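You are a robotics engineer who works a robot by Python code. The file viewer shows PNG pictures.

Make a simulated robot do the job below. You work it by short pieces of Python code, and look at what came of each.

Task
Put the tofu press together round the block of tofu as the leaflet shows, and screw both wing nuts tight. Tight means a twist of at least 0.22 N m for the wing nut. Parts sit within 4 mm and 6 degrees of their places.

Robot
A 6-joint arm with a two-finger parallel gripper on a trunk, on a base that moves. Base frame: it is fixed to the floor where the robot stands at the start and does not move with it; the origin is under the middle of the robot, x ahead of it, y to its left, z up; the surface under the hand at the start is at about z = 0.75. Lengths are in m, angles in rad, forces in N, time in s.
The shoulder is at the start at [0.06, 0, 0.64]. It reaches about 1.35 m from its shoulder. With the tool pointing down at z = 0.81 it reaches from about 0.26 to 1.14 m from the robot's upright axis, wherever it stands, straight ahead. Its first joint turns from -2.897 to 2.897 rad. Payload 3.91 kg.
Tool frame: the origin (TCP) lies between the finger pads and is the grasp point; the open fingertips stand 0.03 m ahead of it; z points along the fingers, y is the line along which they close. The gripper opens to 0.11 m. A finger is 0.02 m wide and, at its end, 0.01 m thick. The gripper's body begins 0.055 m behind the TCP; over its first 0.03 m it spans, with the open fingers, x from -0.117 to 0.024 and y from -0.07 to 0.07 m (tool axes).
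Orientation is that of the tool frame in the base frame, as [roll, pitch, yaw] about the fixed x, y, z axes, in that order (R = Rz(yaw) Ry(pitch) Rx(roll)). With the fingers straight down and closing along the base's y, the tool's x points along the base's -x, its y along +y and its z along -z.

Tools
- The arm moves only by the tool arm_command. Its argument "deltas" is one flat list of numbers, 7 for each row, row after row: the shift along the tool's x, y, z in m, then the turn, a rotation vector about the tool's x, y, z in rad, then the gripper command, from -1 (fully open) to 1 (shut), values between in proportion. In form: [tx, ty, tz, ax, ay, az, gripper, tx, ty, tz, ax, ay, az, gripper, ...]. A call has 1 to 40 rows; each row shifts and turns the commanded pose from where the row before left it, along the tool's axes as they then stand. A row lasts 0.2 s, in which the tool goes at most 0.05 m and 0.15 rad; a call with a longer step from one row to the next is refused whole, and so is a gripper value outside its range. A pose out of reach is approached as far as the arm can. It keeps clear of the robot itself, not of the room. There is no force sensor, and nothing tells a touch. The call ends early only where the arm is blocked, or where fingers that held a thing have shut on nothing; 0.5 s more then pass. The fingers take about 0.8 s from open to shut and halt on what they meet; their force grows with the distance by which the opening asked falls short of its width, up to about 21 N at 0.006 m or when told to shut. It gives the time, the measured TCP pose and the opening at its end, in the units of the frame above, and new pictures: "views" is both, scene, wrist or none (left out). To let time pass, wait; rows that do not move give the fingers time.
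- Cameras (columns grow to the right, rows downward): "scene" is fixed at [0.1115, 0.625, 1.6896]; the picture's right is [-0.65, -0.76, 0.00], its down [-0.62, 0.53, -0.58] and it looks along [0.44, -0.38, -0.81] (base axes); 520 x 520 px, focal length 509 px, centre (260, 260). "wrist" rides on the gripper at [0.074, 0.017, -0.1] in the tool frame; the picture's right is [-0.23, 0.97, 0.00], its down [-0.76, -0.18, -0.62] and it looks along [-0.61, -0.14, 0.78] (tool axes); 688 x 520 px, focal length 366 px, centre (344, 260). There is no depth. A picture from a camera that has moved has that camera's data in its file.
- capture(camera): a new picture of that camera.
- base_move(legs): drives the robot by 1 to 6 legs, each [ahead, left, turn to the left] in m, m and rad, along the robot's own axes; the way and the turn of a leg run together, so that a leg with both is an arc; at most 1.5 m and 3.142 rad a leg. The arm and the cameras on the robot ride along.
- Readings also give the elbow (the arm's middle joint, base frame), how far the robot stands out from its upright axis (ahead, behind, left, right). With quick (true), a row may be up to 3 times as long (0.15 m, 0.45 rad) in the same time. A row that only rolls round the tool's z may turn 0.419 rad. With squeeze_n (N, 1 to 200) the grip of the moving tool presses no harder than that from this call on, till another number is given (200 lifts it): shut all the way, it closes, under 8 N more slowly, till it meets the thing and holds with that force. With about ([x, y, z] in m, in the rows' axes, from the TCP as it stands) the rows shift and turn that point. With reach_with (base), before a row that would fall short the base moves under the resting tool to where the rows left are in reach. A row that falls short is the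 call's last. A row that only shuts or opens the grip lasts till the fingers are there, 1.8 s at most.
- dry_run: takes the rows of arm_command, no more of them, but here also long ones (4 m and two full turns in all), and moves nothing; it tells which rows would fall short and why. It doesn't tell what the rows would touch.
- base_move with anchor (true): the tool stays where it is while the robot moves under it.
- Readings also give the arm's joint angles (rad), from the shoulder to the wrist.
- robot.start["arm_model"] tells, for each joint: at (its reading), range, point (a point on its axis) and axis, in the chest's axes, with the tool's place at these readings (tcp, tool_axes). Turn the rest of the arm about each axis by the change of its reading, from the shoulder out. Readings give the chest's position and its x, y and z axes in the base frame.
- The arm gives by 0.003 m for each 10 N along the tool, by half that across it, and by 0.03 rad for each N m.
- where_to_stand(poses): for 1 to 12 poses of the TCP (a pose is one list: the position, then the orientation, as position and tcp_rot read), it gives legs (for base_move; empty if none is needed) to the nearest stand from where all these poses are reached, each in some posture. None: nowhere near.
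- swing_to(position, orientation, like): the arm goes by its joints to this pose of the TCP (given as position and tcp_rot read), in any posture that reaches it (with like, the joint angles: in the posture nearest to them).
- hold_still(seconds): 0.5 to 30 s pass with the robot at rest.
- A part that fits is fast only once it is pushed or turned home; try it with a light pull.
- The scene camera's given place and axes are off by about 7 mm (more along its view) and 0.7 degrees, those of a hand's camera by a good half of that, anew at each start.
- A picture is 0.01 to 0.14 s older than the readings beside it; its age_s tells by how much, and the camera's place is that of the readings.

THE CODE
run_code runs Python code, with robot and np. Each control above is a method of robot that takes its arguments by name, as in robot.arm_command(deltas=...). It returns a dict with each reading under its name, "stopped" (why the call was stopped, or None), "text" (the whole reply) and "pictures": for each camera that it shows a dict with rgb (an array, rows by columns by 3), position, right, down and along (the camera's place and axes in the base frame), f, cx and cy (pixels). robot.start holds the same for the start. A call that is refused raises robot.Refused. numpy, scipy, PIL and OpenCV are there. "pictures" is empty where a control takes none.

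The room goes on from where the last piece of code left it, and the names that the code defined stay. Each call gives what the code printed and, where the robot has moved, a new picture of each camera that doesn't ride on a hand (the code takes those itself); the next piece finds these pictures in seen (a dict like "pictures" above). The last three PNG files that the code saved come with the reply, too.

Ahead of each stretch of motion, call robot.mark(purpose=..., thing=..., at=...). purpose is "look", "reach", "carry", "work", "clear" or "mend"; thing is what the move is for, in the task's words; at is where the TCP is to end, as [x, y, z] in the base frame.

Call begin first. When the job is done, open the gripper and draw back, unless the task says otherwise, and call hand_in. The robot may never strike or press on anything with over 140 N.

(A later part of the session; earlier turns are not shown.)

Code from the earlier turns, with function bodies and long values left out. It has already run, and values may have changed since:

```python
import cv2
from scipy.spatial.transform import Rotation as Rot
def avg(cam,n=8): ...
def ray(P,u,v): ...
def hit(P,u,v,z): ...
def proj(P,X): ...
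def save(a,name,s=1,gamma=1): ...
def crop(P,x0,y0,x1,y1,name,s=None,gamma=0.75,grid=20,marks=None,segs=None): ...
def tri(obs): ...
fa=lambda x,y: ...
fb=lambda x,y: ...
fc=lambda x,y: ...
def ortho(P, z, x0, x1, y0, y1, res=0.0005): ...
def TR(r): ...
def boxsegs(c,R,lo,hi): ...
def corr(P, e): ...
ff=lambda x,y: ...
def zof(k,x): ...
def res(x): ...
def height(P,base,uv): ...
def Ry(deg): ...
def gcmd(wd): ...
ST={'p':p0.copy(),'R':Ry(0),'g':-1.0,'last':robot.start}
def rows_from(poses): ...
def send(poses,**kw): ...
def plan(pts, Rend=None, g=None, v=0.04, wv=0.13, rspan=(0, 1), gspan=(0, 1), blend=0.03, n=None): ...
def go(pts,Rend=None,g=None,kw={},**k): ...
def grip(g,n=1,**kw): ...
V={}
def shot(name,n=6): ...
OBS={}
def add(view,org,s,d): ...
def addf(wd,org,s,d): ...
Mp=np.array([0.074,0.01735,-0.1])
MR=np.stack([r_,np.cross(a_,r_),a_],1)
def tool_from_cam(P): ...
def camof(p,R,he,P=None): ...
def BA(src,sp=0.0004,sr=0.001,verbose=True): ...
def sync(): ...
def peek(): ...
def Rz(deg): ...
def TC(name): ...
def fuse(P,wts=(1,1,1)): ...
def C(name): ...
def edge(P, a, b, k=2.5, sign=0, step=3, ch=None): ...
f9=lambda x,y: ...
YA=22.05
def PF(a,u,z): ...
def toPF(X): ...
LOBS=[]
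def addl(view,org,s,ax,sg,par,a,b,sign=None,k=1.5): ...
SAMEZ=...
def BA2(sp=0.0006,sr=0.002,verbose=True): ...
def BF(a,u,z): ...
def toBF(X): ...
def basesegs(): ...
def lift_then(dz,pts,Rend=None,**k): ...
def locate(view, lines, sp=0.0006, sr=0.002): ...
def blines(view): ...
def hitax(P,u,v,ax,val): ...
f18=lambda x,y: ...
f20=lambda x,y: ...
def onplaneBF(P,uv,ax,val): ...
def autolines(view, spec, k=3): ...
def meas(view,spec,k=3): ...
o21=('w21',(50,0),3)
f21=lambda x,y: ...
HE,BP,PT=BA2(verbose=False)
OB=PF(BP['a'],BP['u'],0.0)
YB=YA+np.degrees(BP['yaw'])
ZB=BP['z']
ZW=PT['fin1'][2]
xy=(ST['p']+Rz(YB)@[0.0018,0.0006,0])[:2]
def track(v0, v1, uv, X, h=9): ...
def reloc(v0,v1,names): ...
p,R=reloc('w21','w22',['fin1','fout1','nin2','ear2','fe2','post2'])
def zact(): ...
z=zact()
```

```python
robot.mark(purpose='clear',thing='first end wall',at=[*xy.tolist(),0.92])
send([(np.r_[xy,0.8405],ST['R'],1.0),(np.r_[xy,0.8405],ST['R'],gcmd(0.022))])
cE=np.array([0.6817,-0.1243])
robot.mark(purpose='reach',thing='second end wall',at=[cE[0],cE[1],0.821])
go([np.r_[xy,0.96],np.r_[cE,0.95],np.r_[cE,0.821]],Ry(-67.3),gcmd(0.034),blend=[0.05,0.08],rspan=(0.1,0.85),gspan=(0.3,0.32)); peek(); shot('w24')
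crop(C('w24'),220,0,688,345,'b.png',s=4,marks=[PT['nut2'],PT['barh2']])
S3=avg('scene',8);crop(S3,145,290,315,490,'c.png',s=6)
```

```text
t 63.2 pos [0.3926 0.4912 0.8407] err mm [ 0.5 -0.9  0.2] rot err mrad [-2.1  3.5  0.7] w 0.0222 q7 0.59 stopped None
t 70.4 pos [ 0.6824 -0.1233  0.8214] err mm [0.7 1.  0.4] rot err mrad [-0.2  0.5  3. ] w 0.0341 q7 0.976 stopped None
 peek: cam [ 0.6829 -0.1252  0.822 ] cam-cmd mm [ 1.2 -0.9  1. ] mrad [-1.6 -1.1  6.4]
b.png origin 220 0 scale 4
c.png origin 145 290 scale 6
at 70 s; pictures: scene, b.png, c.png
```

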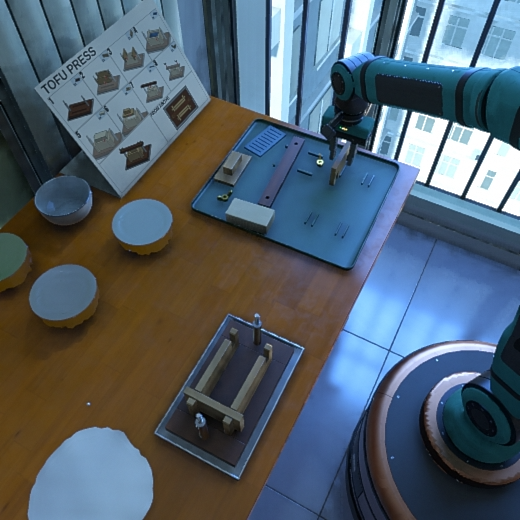

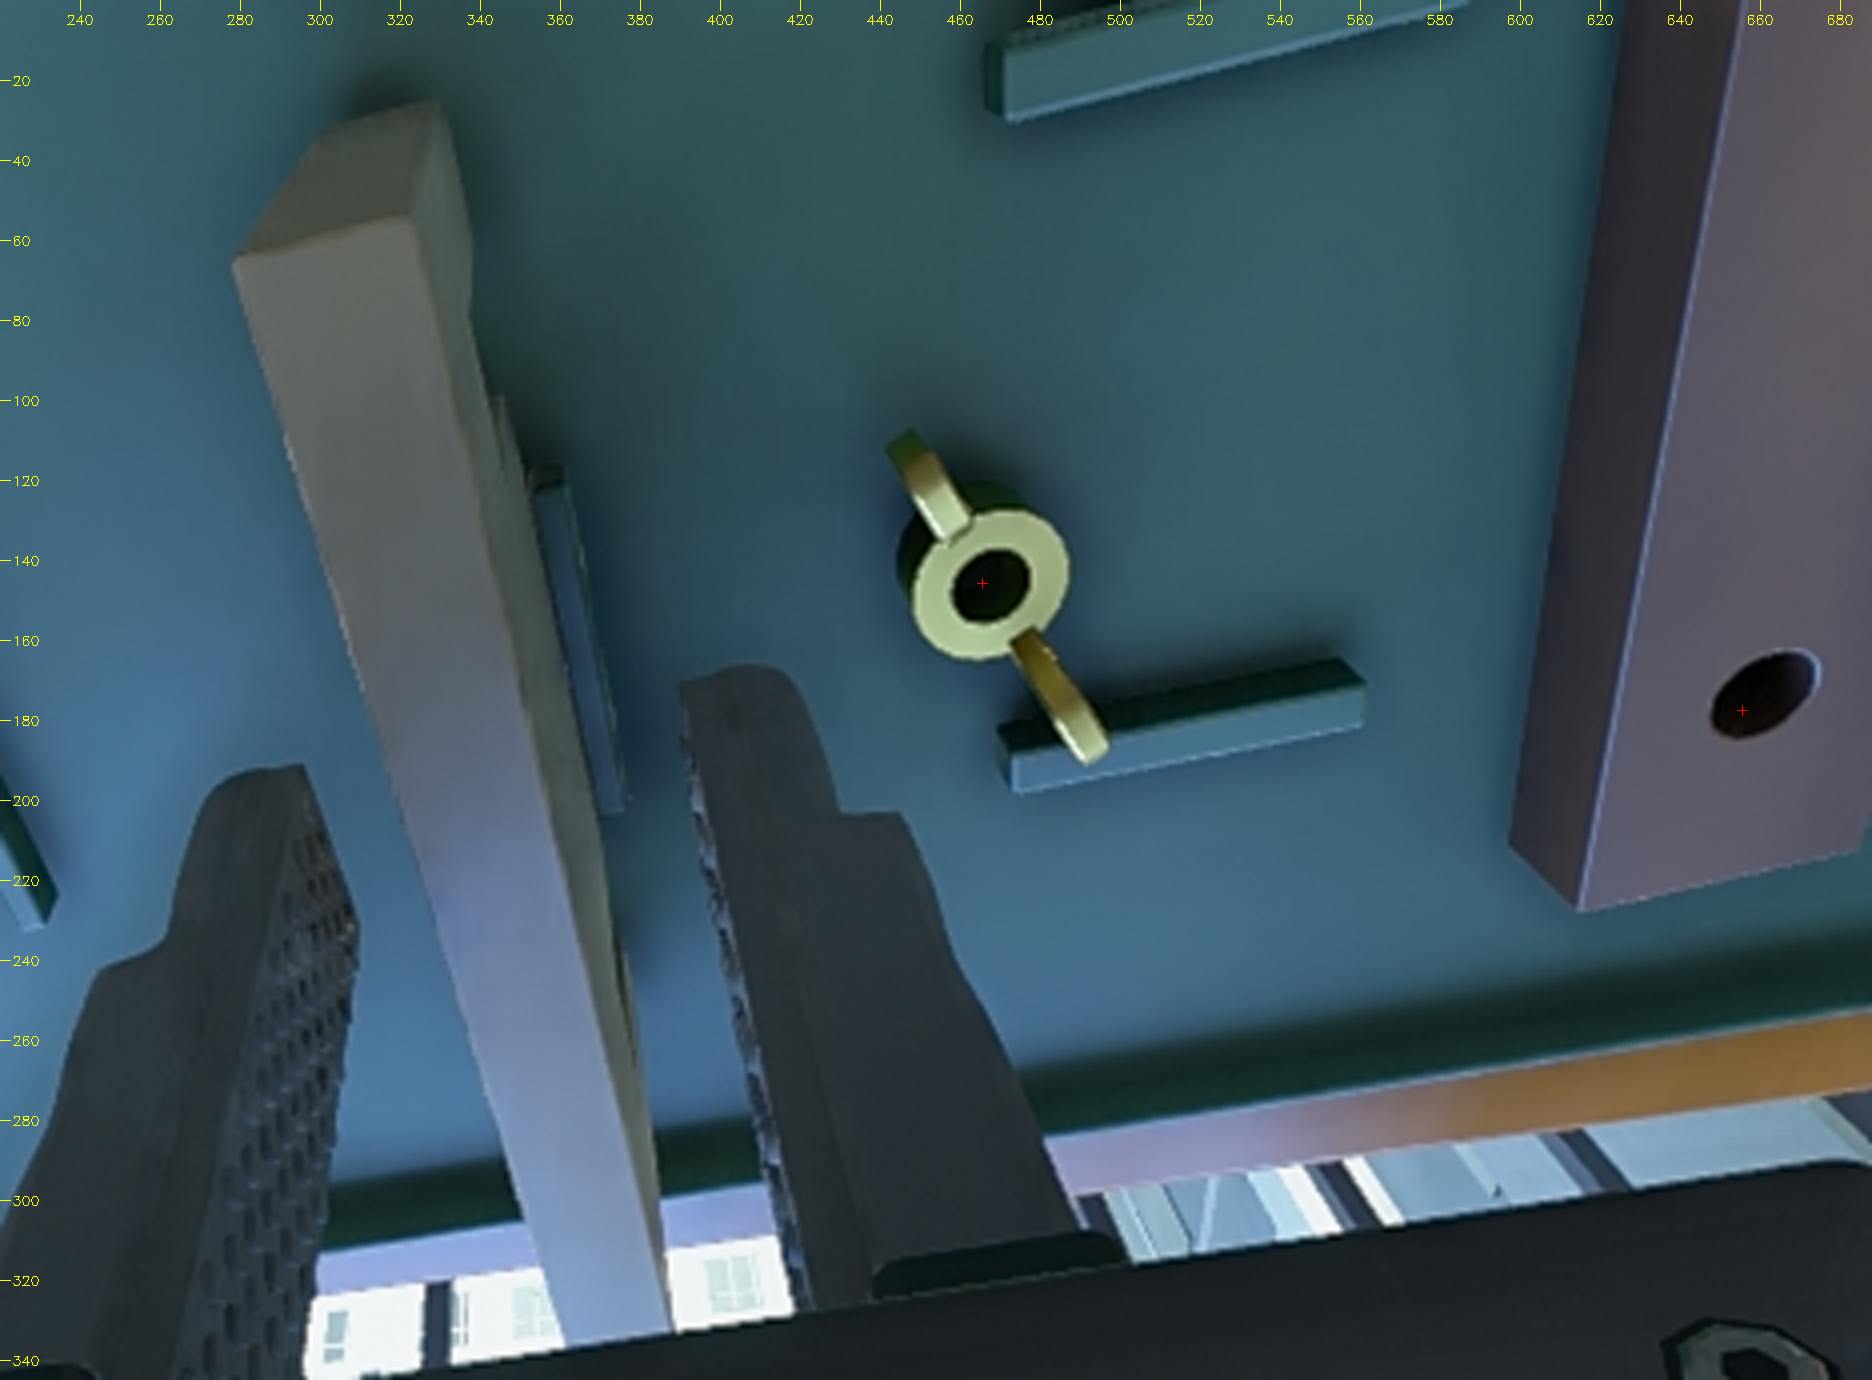

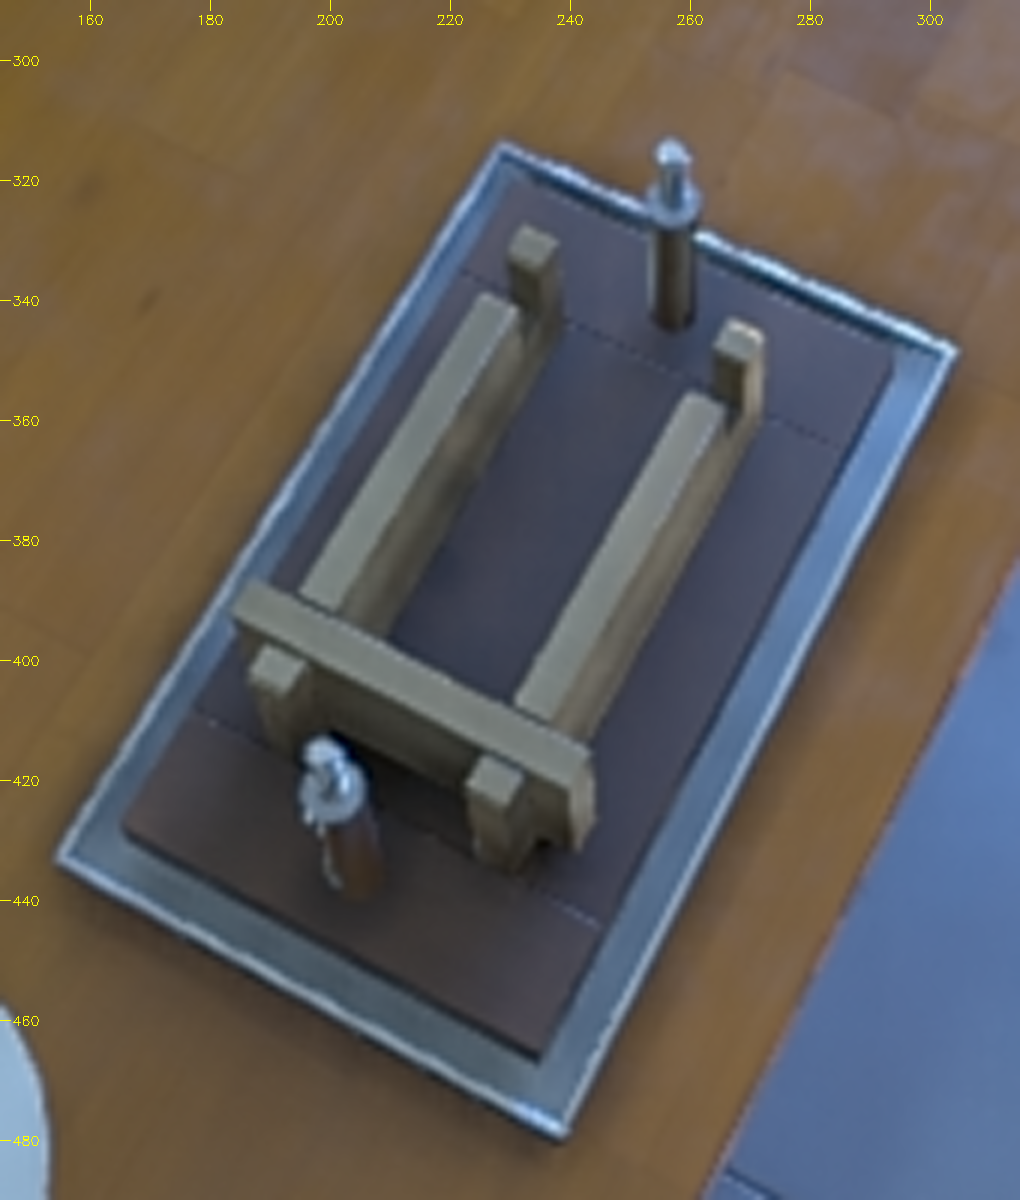

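```python
add('w24',(220,0),4,{'EB2':(232,262),'EB1':(412,215),'nut2':(991,585),'barh2':(1766,693),'rib1':(1008,123),'EBb2':(325,131),'EBb1':(438,100)})
xy=ST['p'][:2].copy()
grip(1.0,2); shot('w25',4)
robot.mark(purpose='carry',thing='second end wall',at=BF(0,-0.062,0.840).tolist())
r=lift_then([0.002,0.005,0.009],[np.r_[xy,0.975],BF(0,-0.0625,0.975),BF(0,-0.0625,0.908)],Ry(YB),blend=[0.09,0.03],v=0.038,rspan=(0.12,0.85))
peek(); shot('w26')
crop(C('w26'),170,0,640,345,'b.png',s=4);crop(C('w26'),0,0,688,380,'a.png',s=2,segs=basesegs())
```

```text
t 71.1 pos [ 0.6821 -0.1235  0.8212] err mm [0.4 0.8 0.2] rot err mrad [ 0.2 -0.5 -2. ] w 0.011 q7 0.981 stopped None
t 78.1 pos [0.4404 0.3776 0.9074] err mm [ 1.7  1.1 -0.6] rot err mrad [ 5.6  1.2 -1.8] w 0.011 q7 0.394 stopped None
 peek: cam [0.4432 0.3767 0.9077] cam-cmd mm [ 4.5  0.2 -0.3] mrad [ 5.   2.4 -0.6]
b.png origin 170 0 scale 4
a.png origin 0 0 scale 2
at 78 s; pictures: scene, b.png, a.png
```

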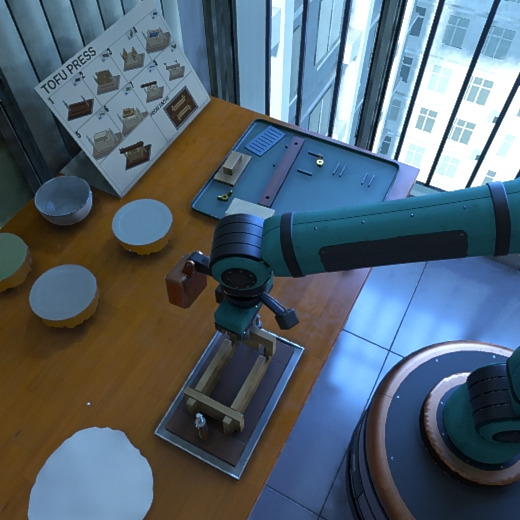

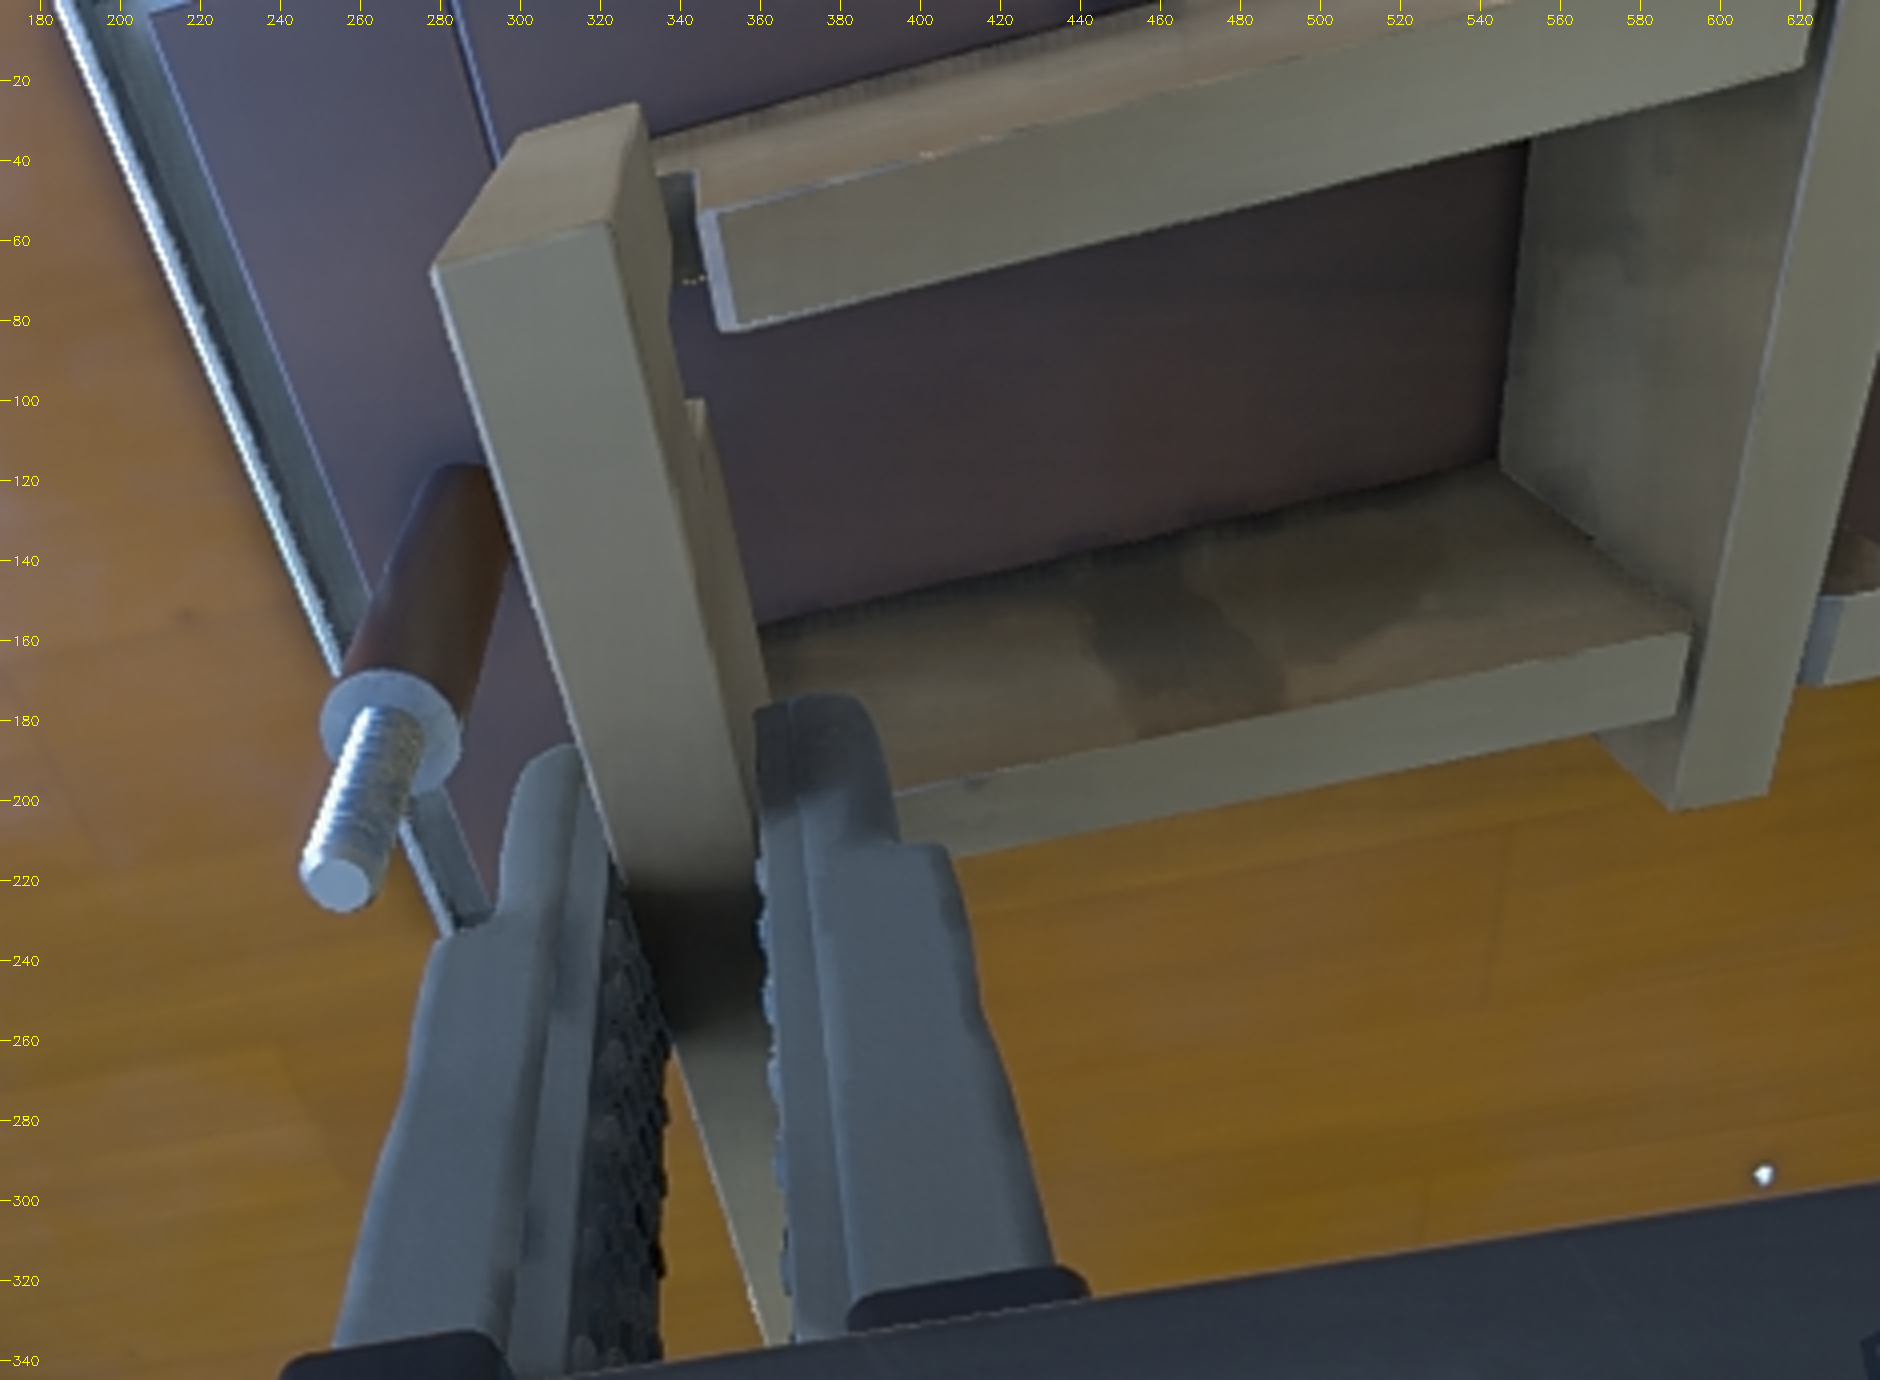

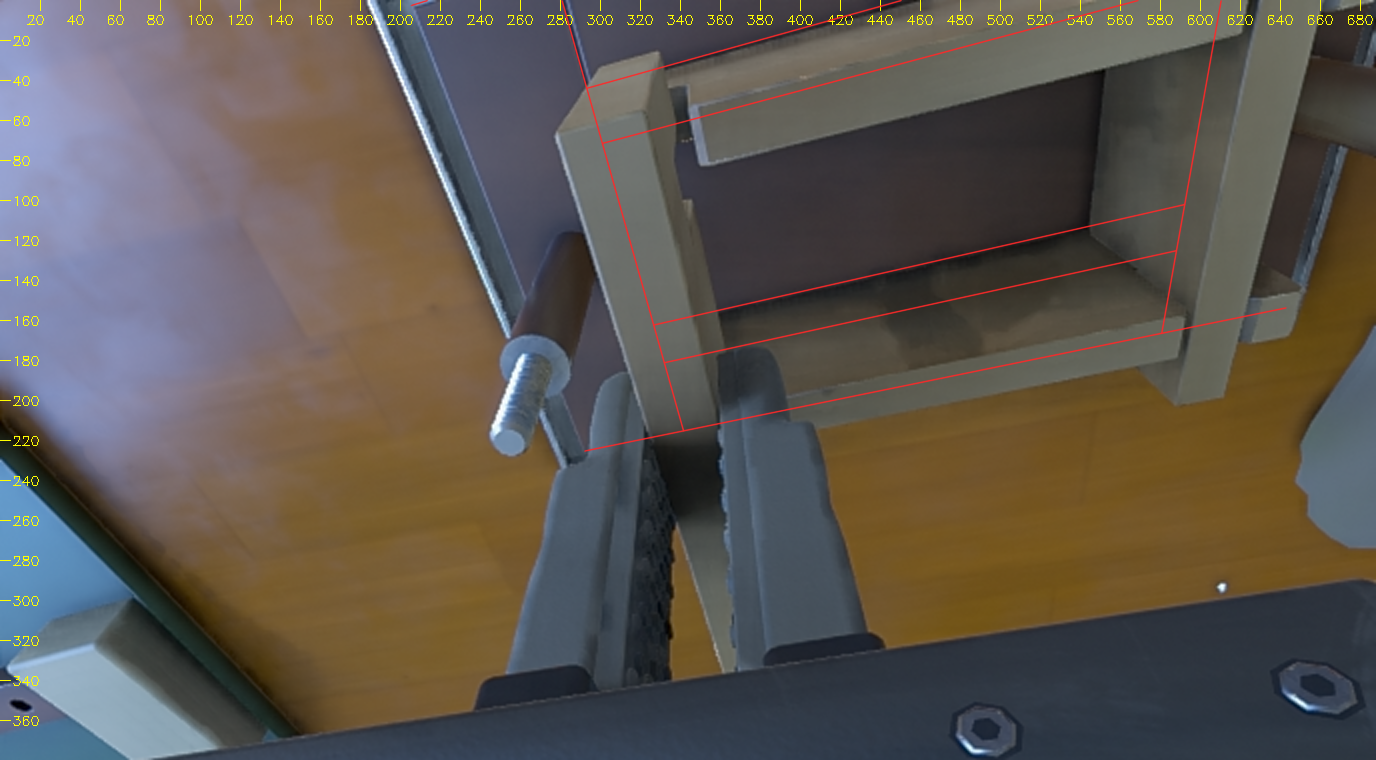

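```python
o26=('w26',(170,0),4);f26=lambda x,y:(170+x/4,y/4)
addl(*o26,1,-1,'gl',(455,4),(498,158));addl(*o26,0,-1,'bw',(152,14),(195,2));addl(*o26,0,-1,'go',(660,130),(1130,3),-1,k=1.0);addl(*o26,0,1,'bw',(455,921),(492,913))
add('w26',(170,0),4,{'col1':(391,730),'post1':(339,885),'drop':(1764,1174)});add('w20',(100,0),4,{'drop':(1505,1248)});add('w20',(0,0),2,{'col1':(89,456)})
add('w26',(0,0),2,{'barh1':(21,705)})
def upd(verbose=False):
    global HE,BP,PT,OB,YB,ZB
    HE,BP,PT=BA2(sp=0.0007,verbose=verbose);OB=PF(BP['a'],BP['u'],0.0);YB=YA+np.degrees(BP['yaw']);ZB=BP['z']
upd(True);ZW=0.8305
for k in['post2','col2','col1','fin1','drop']: print(k,toBF(PT[k]))
for k in['barh1','barh2','nut1','nut2','EBb1']: print(k,PT[k])
p,R=V['w26']['pose'];P=C('w26');T=TC('w26');print('TCP in BF',toBF(p),'x',Rz(YB).T@R[:,0],'z',Rz(YB).T@R[:,2],'wall bottom centre',toBF(p+R@[0,0,0.068]))
meas('w26',[(0,-0.0295,ZW,-0.05,0.04,0),(0,0.0417,ZW,-0.03,0.03,0)])
for nm,uv in dict(c1=(717,212),c2=(740,330),c3=(1803,67),f1=(1673,632),f2=(1670,716),f3=(897,793)).items(): print(nm,toBF(hit(P,*f26(*uv),ZW)))
print('held',hit(T,*f26(430,271),0.008),hit(T,*f26(609,220),0.008),hit(T,*f26(520,136),0.068),hit(T,*f26(638,101),0.068))
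print('top',onplaneBF(P,f26(339,885),0,0),onplaneBF(P,f26(391,730),0,0))
```

```text
w26 go -1 [0.26 0.97 0.26 0.97] 0.0
cost 126.5578005693145 289 
he [-1.1811 -0.1231  8.0753 -3.9522 -0.6102 -2.3291  9.643   0.7268] 
sd [0.2426 0.232  0.6035 1.4078 1.5253 1.2472 0.1067 0.1757]
['w0', 'w1', 'w10', 'w11', 'w14', 'w16', 'w18', 'w2', 'w20', 'w21', 'w24', 'w26', 'w3', 'w5', 'w9']
[[-0.066  -0.3986 -0.3244  0.3898  0.2911  0.8498]
 [-0.205  -0.0441 -0.2326  0.2581  2.6295  0.0005]
 [-0.6623  0.3777  0.0364 -0.5982  0.3795  1.3294]
 [-0.0896  0.0418  0.9034 -0.8244  1.4901  1.0124]
 [-0.3495  0.0207  0.8835 -1.5666  2.084   0.21  ]
 [ 0.6501  0.5729  0.2466  0.9331 -0.4891  0.1332]
 [ 0.6623 -0.2938 -0.5934 -0.5497  0.0433  0.8646]
 [ 0.1473  0.2621  0.4063  0.0965  0.7022 -0.6136]
 [ 0.6733  0.4146 -0.2968 -0.9103 -1.1926 -2.2967]
 [-0.2654 -0.8373  0.5766 -0.2905 -0.5609  2.4049]
 [-0.4947  0.1964 -0.0798  0.064   0.1774  0.1346]
 [ 0.4108 -0.1083 -1.6839  2.2961  1.3466  0.3018]
 [ 0.2843 -0.0747  0.083  -0.9591 -2.4372 -2.2476]
 [-0.6797 -0.3727 -0.1671  0.8509 -1.2676 -0.5282]
 [ 0.0411  0.1349 -0.1307  0.4535 -0.0389  0.7163]]
['a', 'u', 'yaw', 'z', 'gi', 'go', 'bw', 'gl'] [-0.0016 -0.0068  0.0055  0.7742  0.0276  0.0416  0.0694  0.0807] [0.0003 0.0004 0.0017 0.001  0.0002 0.0002 0.0003 0.0004]
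post2 [0.0006 0.0996 0.8787]
col2 [-0.0003  0.0992  0.8479]
col1 [-0.001  -0.0998  0.8477]
fin1 [ 0.0288 -0.0535  0.8318]
drop [0.2251 0.1413 0.7515]
barh1 [0.7245 0.0789 0.7678]
barh2 [ 0.8156 -0.0997  0.7679]
nut1 [0.7954 0.1506 0.7629]
nut2 [ 0.7305 -0.104   0.7629]
EBb1 [ 0.6659 -0.0718  0.7548]
TCP in BF [ 0.0019 -0.0638  0.906 ] x [-1.      0.0055  0.0002] z [-0.0001  0.0063 -1.    ] wall bottom centre [ 0.0019 -0.0634  0.838 ]
   (0, -0.0295) [-0.0287, -0.0283]
   (0, 0.0417) [0.0421, 0.0424]
c1 [-0.0404 -0.0525  0.8305]
c2 [-0.029  -0.0526  0.8305]
c3 [-0.0279  0.0527  0.8305]
f1 [0.0305 0.0504 0.8305]
f2 [0.0423 0.052  0.8305]
f3 [ 0.0303 -0.0446  0.8305]
held [ 0.0541 -0.0058  0.008 ] [0.0543 0.0058 0.008 ] [ 0.054 -0.006  0.068] [0.0542 0.0056 0.068 ]
top [ 0.     -0.1005  0.8782] [ 0.     -0.1007  0.845 ]
at 78 s; pictures: none, as the robot has not moved
```

```python
LOBS[:]=[l for l in LOBS if not(l[0]=='w26' and l[3]=='go')]
xy=(ST['p']+Rz(YB)@[0,0.0017,0])[:2]
go([np.r_[xy,0.903],np.r_[xy,0.875]],v=0.008,blend=0.002); peek(); shot('w27')
crop(C('w27'),170,0,688,345,'b.png',s=3)
P=C('w27');p,R=fuse(V['w27']);print(toBF(p+R@[-0.0008,0,0.068]),toBF(p))
meas('w27',[(0,-0.029,0.831,-0.05,0.04,0),(0,0.042,0.831,-0.03,0.03,0)],k=4)
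```

```text
t 79.7 pos [0.4378 0.3797 0.8752] err mm [-0.2  1.6  0.2] rot err mrad [ 5.6  1.2 -1.8] w 0.011 q7 0.4 stopped None
 peek: cam [0.4398 0.3791 0.8761] cam-cmd mm [1.7 1.  1.1] mrad [5.8 1.  0.9]
b.png origin 170 0 scale 3
[ 0.0012 -0.0606  0.8074] [ 0.0003 -0.0609  0.8754]
   (0, -0.029) [-0.0291, -0.0283]
   (0, 0.042) [0.0423, 0.0426]
at 80 s; pictures: scene, b.png
```

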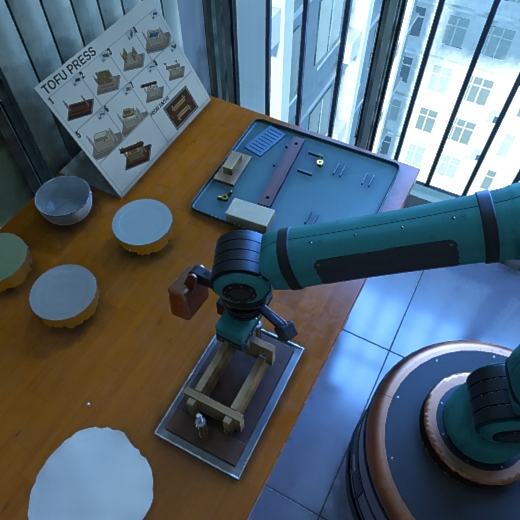

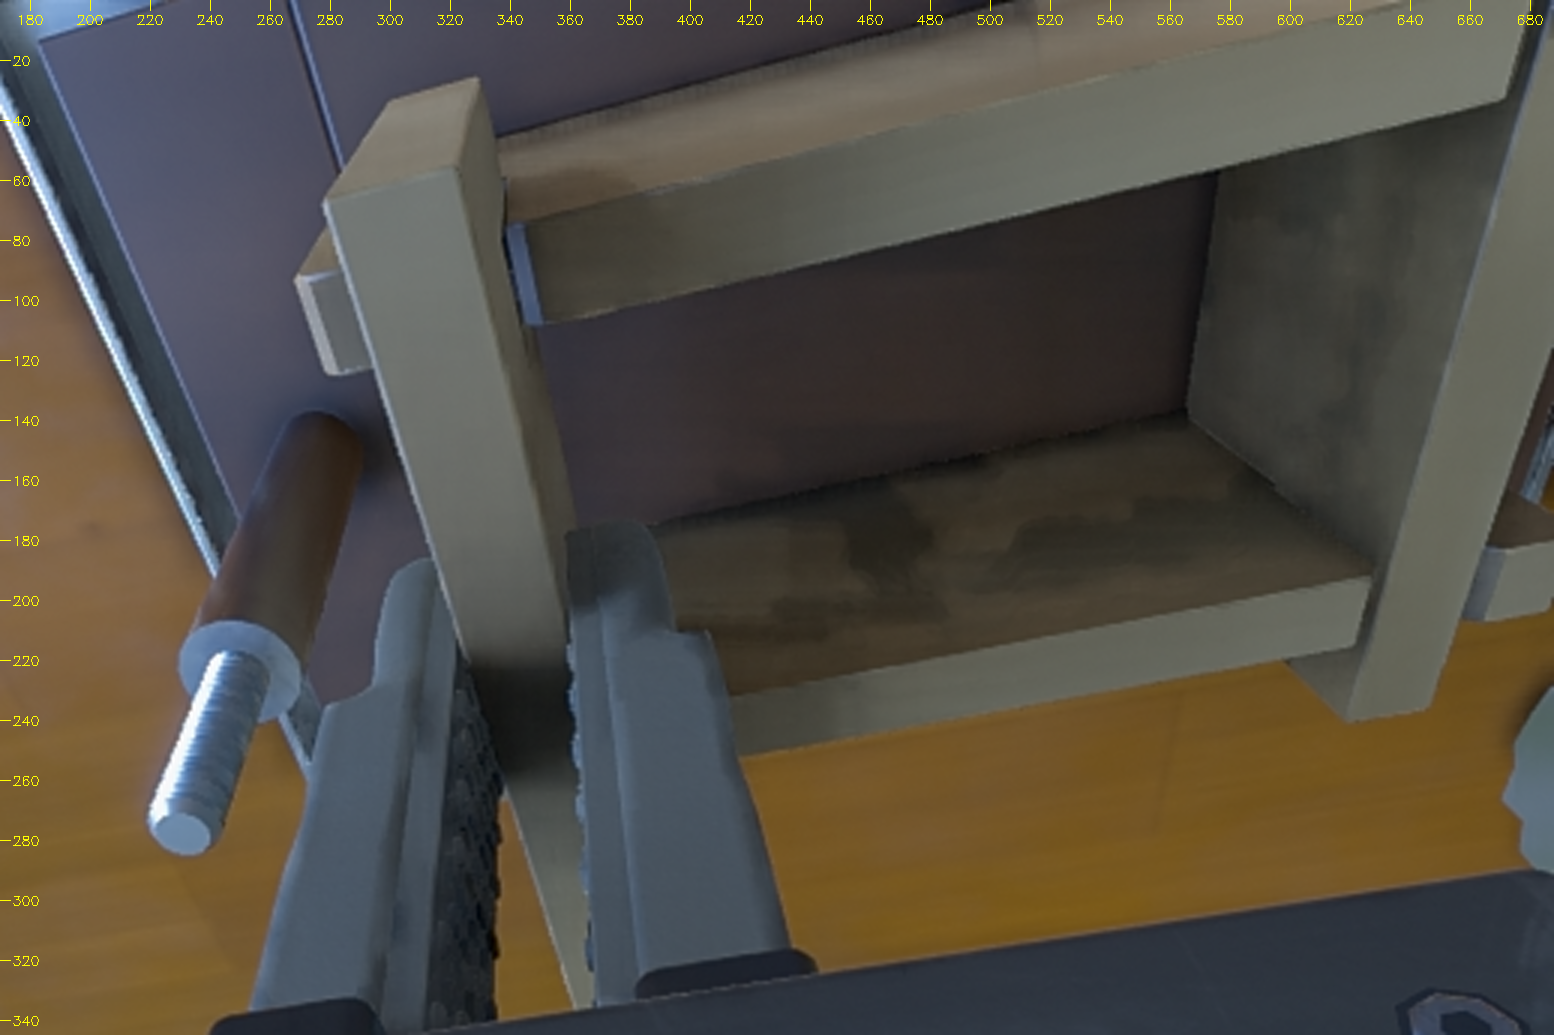

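```python
xy=(ST['p']+Rz(YB)@[-0.0006,-0.0003,0])[:2]
go([np.r_[xy,0.873],np.r_[xy,0.864]],v=0.003,blend=0.001); z=zact();print(z)
if z<0.8665:
    robot.mark(purpose='work',thing='second end wall',at=[*xy.tolist(),0.841])
    go([np.r_[xy,0.837]],v=0.007); print(zact())
shot('w28');crop(C('w28'),0,0,688,380,'a.png',s=2)
```

```text
t 81.0 pos [0.4379 0.3779 0.8635] err mm [ 0.3  0.4 -0.5] rot err mrad [ 5.6  1.2 -1.8] w 0.011 q7 0.4 stopped None
0.8632346038324444
t 82.4 pos [0.4376 0.3778 0.8415] err mm [0.  0.3 4.5] rot err mrad [5.6 1.2 1.2] w 0.011 q7 0.398 stopped None
0.8407806394642318
a.png origin 0 0 scale 2
at 82 s; pictures: scene, a.png
```

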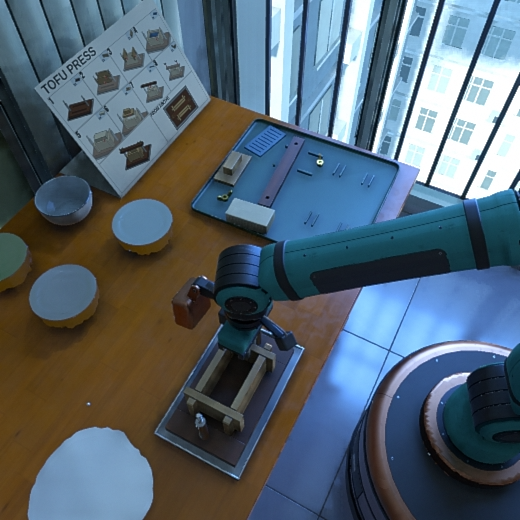

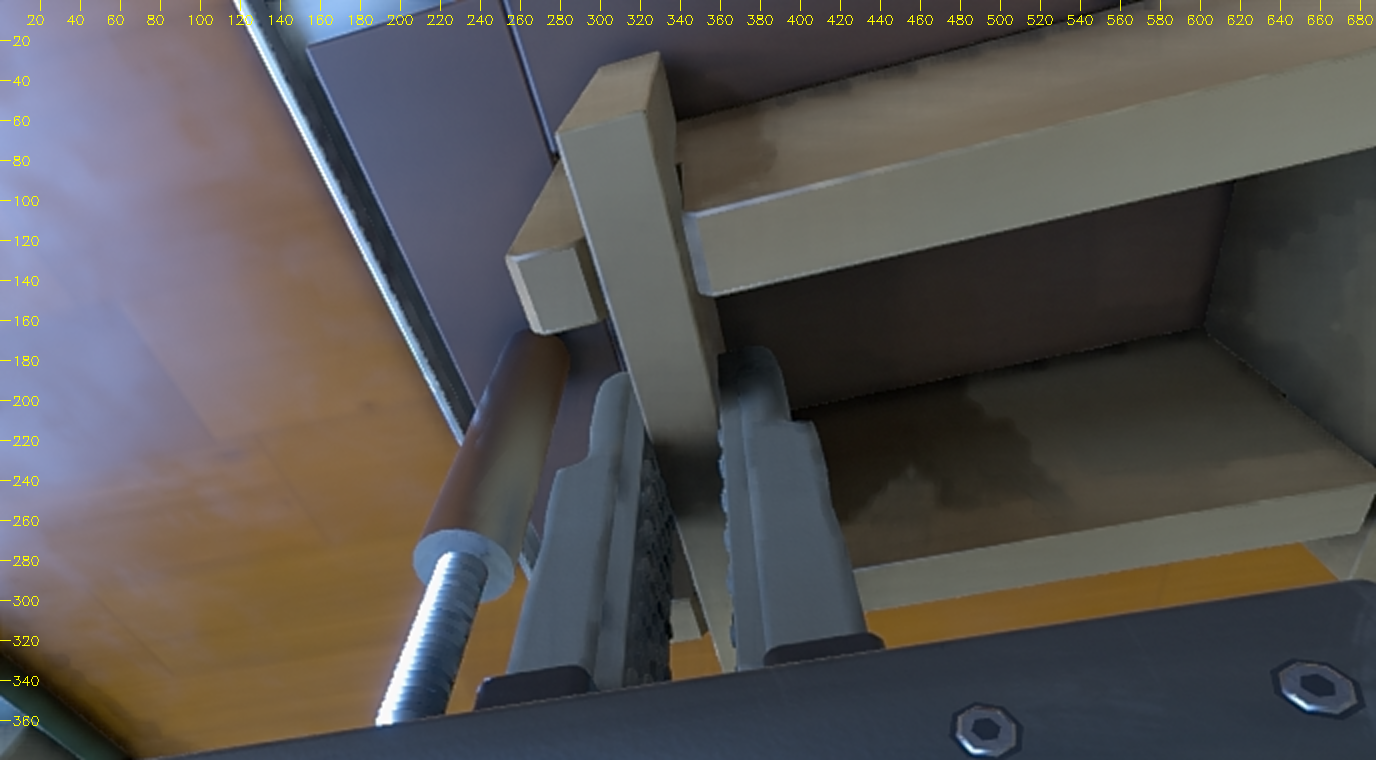

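```python
add('w27',(170,0),3,{'post1':(182,835),'col1':(239,672)});add('w28',(0,0),2,{'col1':(464,567)})
add('w26',(170,0),4,{'bc':(151,14),'ew1':(1676,811),'ew2':(1767,794)});add('w27',(170,0),3,{'bc':(38,39),'ew1':(1349,721),'ew2':(1430,707)});add('w28',(0,0),2,{'bc':(307,45)})
upd(True)
for k in['post2','post1','col2','col1','fin1','ew1','ew2','bc']: print(k,toBF(PT[k]))
for k in['barh1','barh2','nut1','nut2','EBb1','LBb3','EA1']: print(k,PT[k])
crop(C('w0'),270,230,470,340,'a.png',s=8);crop(C('w0'),390,100,510,250,'b.png',s=8);crop(C('w1'),500,0,688,290,'c.png',s=5)
```

```text
cost 127.9603149630305 297 
he [-1.1678 -0.1167  8.1364 -3.8625 -0.787  -2.0195  9.636   0.7115] 
sd [0.2401 0.2307 0.5916 1.408  1.4983 1.2248 0.1058 0.1725]
['w0', 'w1', 'w10', 'w11', 'w14', 'w16', 'w18', 'w2', 'w20', 'w21', 'w24', 'w26', 'w27', 'w28', 'w3', 'w5', 'w9']
[[-0.0638 -0.4171 -0.3131  0.3782  0.2229  0.8565]
 [-0.1999 -0.0376 -0.2261  0.242   2.5977  0.0213]
 [-0.7964  0.4153  0.06   -0.6064  0.4292  1.1077]
 [-0.2233  0.0832  0.9347 -0.8614  1.5703  0.7803]
 [-0.3231  0.0226  0.8926 -1.5616  2.0828  0.2204]
 [ 0.5091  0.6193  0.2566  1.005  -0.4288  0.0187]
 [ 0.6261 -0.295  -0.6011 -0.5514  0.0593  0.8709]
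 [ 0.1634  0.2809  0.4079  0.102   0.6998 -0.5919]
 [ 0.5781  0.4519 -0.2654 -0.8733 -1.0499 -2.5267]
 [-0.3751 -0.7984  0.6223 -0.2133 -0.4663  2.1264]
 [-0.5182  0.1758 -0.0848  0.0586  0.1948  0.1428]
 [ 0.0117 -0.0246 -1.2678  2.2685  1.8679  1.1903]
 [ 0.2474 -0.0806 -0.8472  0.1175 -0.426  -0.4717]
 [ 0.8431 -0.2023  0.53    0.0761 -0.1734  0.1038]
 [ 0.3016 -0.0505  0.0843 -0.9561 -2.4331 -2.2269]
 [-0.6653 -0.3578 -0.1667  0.8571 -1.2739 -0.5085]
 [-0.0618  0.154  -0.1441  0.5312  0.1186  0.5719]]
['a', 'u', 'yaw', 'z', 'gi', 'go', 'bw', 'gl'] [-0.0017 -0.0067  0.0049  0.7742  0.0276  0.0415  0.0694  0.0806] [0.0003 0.0003 0.0017 0.0009 0.0002 0.0002 0.0003 0.0003]
post2 [0.0006 0.0996 0.8787]
post1 [-0.0002 -0.1003  0.8787]
col2 [-0.0003  0.0991  0.848 ]
col1 [-0.001  -0.0999  0.8476]
fin1 [ 0.0288 -0.0535  0.8318]
ew1 [0.0567 0.0552 0.831 ]
ew2 [0.0561 0.066  0.8317]
bc [-0.0697 -0.1173  0.7774]
barh1 [0.7245 0.0788 0.7677]
barh2 [ 0.8156 -0.0998  0.7678]
nut1 [0.7955 0.1505 0.7629]
nut2 [ 0.7305 -0.1041  0.7629]
EBb1 [ 0.6659 -0.0719  0.7547]
LBb3 [ 0.6395 -0.0381  0.7545]
EA1 [ 0.5972 -0.1006  0.8127]
a.png origin 270 230 scale 8
b.png origin 390 100 scale 8
c.png origin 500 0 scale 5
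at 82 s; pictures: a.png, b.png, c.png
```

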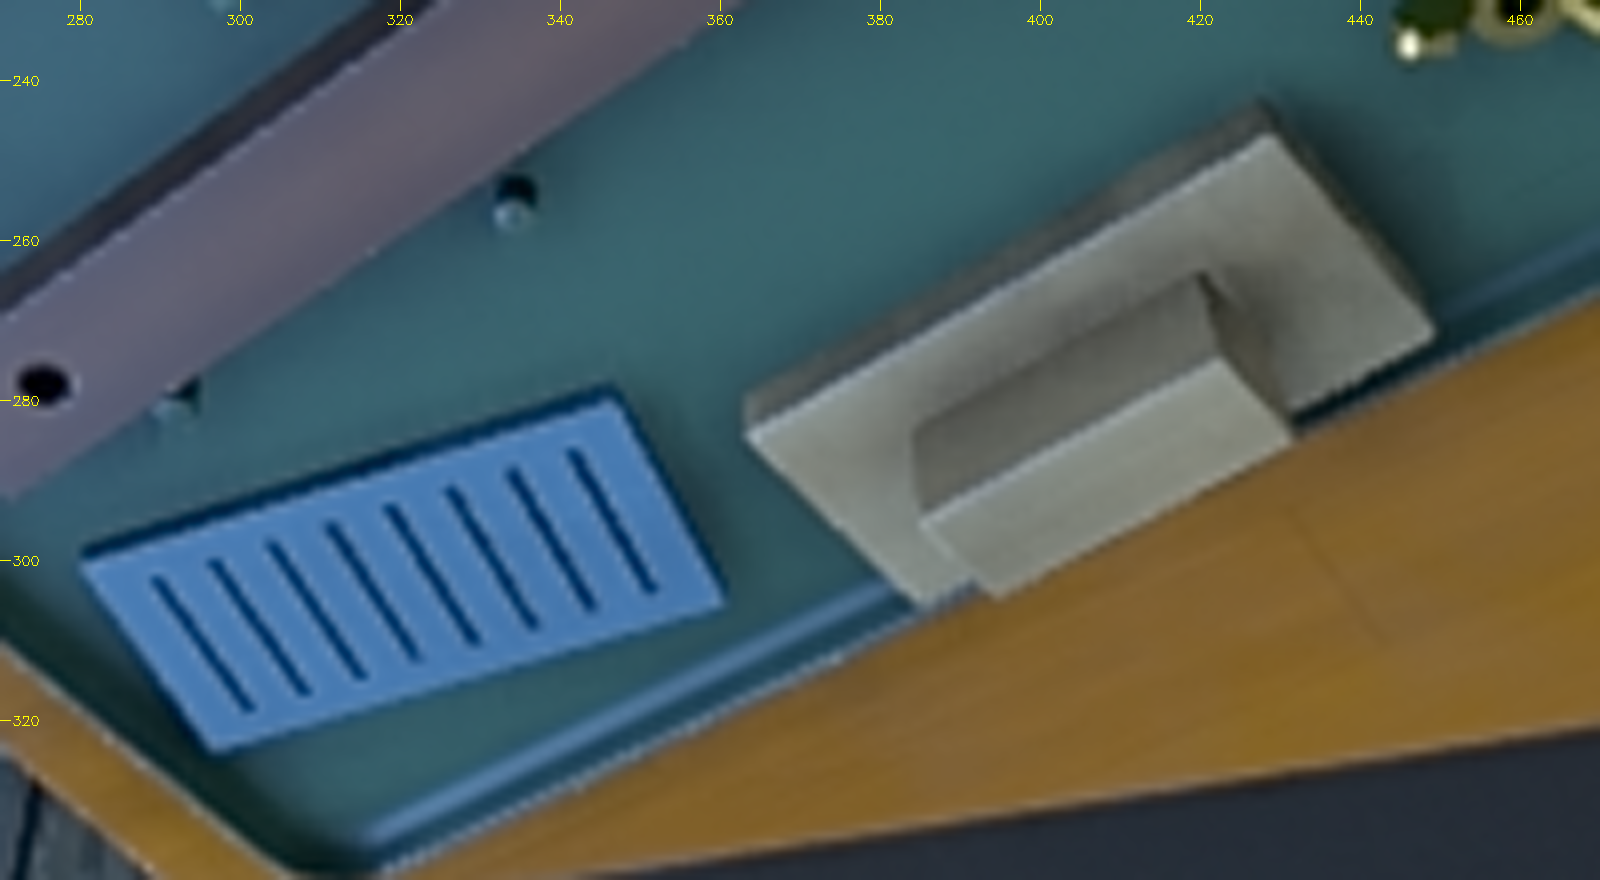

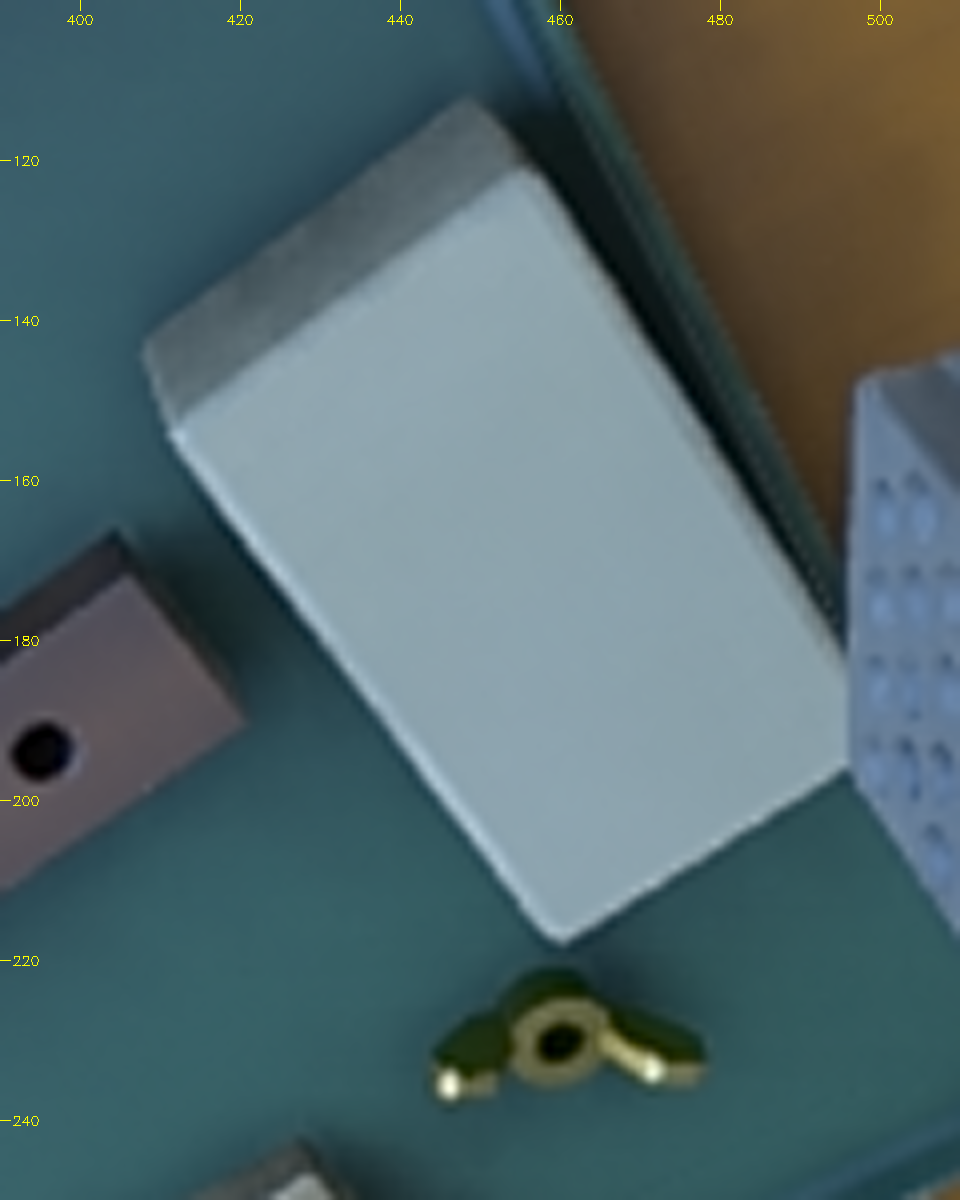

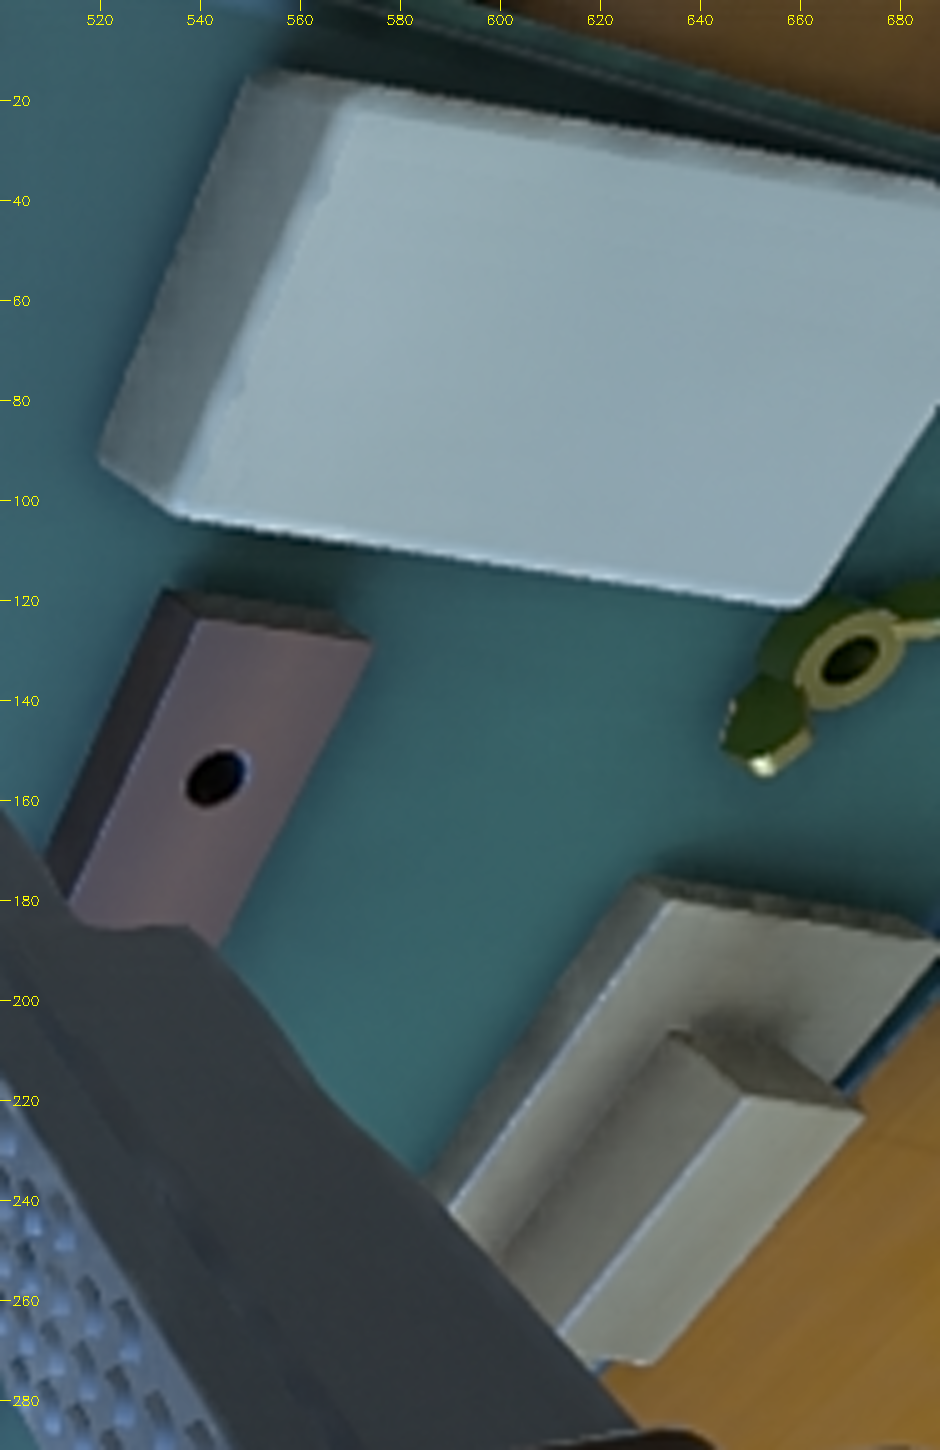

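```python
def bend(view,a,b,n=5,k=3):
    a=np.array(a,float);b=np.array(b,float);t=(b-a)/np.linalg.norm(b-a);nn=np.array([t[1],-t[0]]);o=[]
    for i in range(n):
        e,m=edge(V[view],a+(b-a)*i/n,a+(b-a)*(i+1)/n,k=k);o.append((e.mean(0)-a)@nn)
    o=np.array(o);x=np.arange(n);print(view,np.round(o-np.polyval(np.polyfit(x,o,1),x),2))
bend('w28',(360,146.5),(686,73.5),7);bend('w27',(354,107),(668,33.5),7);bend('w24',(656.5,2),(615,225),7);bend('w24',(626,2),(597.5,208),7);bend('w17',(634,2),(570,303),7);bend('w0',(45,384),(680,290),7);bend('w12',(85,3),(255,308),7)
def ray(P,u,v):
    x=(u-P['cx'])/P['f'];y=(v-P['cy'])/P['f'];k=P.get('k1',0);s=1
    if k:
        for _ in range(6): s=1/(1+k*(x*x+y*y)*s*s)
    d=np.array(P['along'])+np.array(P['right'])*x*s+np.array(P['down'])*y*s
    return d/np.linalg.norm(d)
def proj(P,X):
    d=np.array(X,float)-np.array(P['position']);z=d@P['along'];x=d@P['right']/z;y=d@P['down']/z;s=1+P.get('k1',0)*(x*x+y*y)
    return np.stack([P['cx']+P['f']*x*s,P['cy']+P['f']*y*s],-1)
K1=0;FF=365.5
def camof(p,R,he,P=None):
    Q=dict(P) if P else {'cx':344.,'cy':260.}
    Q['k1']=K1;Q['f']=FF
    Q['position']=p+R@(Mp+MR@he[:3]); Q['right'],Q['down'],Q['along']=(R@MR@Rot.from_rotvec(he[3:6]).as_matrix()).T
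    return Q
import io,contextlib
for K1,FF in[(0,365.5),(0.015,365.5),(-0.015,365.5),(0,362),(0,369)]:
    b=io.StringIO()
    with contextlib.redirect_stdout(b): h,bp,pt=BA2(sp=0.0007)
    print(K1,FF,b.getvalue().split('\n')[:2],round(bp['z'],4),round(bp['gl'],4),pt['bc'][2].round(4),pt['barh1'][2].round(4),pt['LBb3'][2].round(4))
K1,FF=0,365.5
```

```text
w28 [-0.03  0.    0.03  0.04  0.   -0.08  0.03]
w27 [ 0.1   0.   -0.04 -0.11 -0.07  0.04  0.08]
w24 [ 0.01  0.02 -0.02 -0.02 -0.01 -0.01  0.03]
w24 [-0.02  0.04 -0.04  0.04 -0.   -0.03  0.01]
w17 [ 0.08 -0.03 -0.03 -0.03 -0.06 -0.02  0.09]
w0 [ 0.47 -0.21 -0.3  -0.21 -0.02  0.11  0.17]
w12 [-0.04  0.04  0.01  0.02  0.01 -0.04  0.01]
0 365.5 ['cost 127.96031496255604 297 ', 'he [-1.1678 -0.1167  8.1364 -3.8625 -0.787  -2.0195  9.636   0.7115] '] 0.7742 0.0806 0.7774 0.7677 0.7545
0.015 365.5 ['cost 125.50370354653133 297 ', 'he [-1.016   0.4781  7.3642 -0.2793 -1.8246 -1.8017  9.6522  0.8582] '] 0.7737 0.0805 0.775 0.7652 0.7537
-0.015 365.5 ['cost 177.7287432924583 297 ', 'he [-1.3194 -0.689   8.9763 -7.2572  0.2668 -2.1606  9.6127  0.5489] '] 0.7746 0.0808 0.7796 0.7701 0.7552
0 362 ['cost 131.00647236145835 297 ', 'he [-1.276  -0.0784  9.7353 -3.3607  0.0746 -2.3566  9.6063  0.6394] '] 0.774 0.0807 0.7772 0.7688 0.7539
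0 369 ['cost 138.8387698361333 297 ', 'he [-1.0606 -0.115   6.5886 -4.0327 -1.6372 -1.5813  9.6595  0.7721] '] 0.7742 0.0806 0.7776 0.7664 0.7551
at 82 s; pictures: none, as the robot has not moved
```

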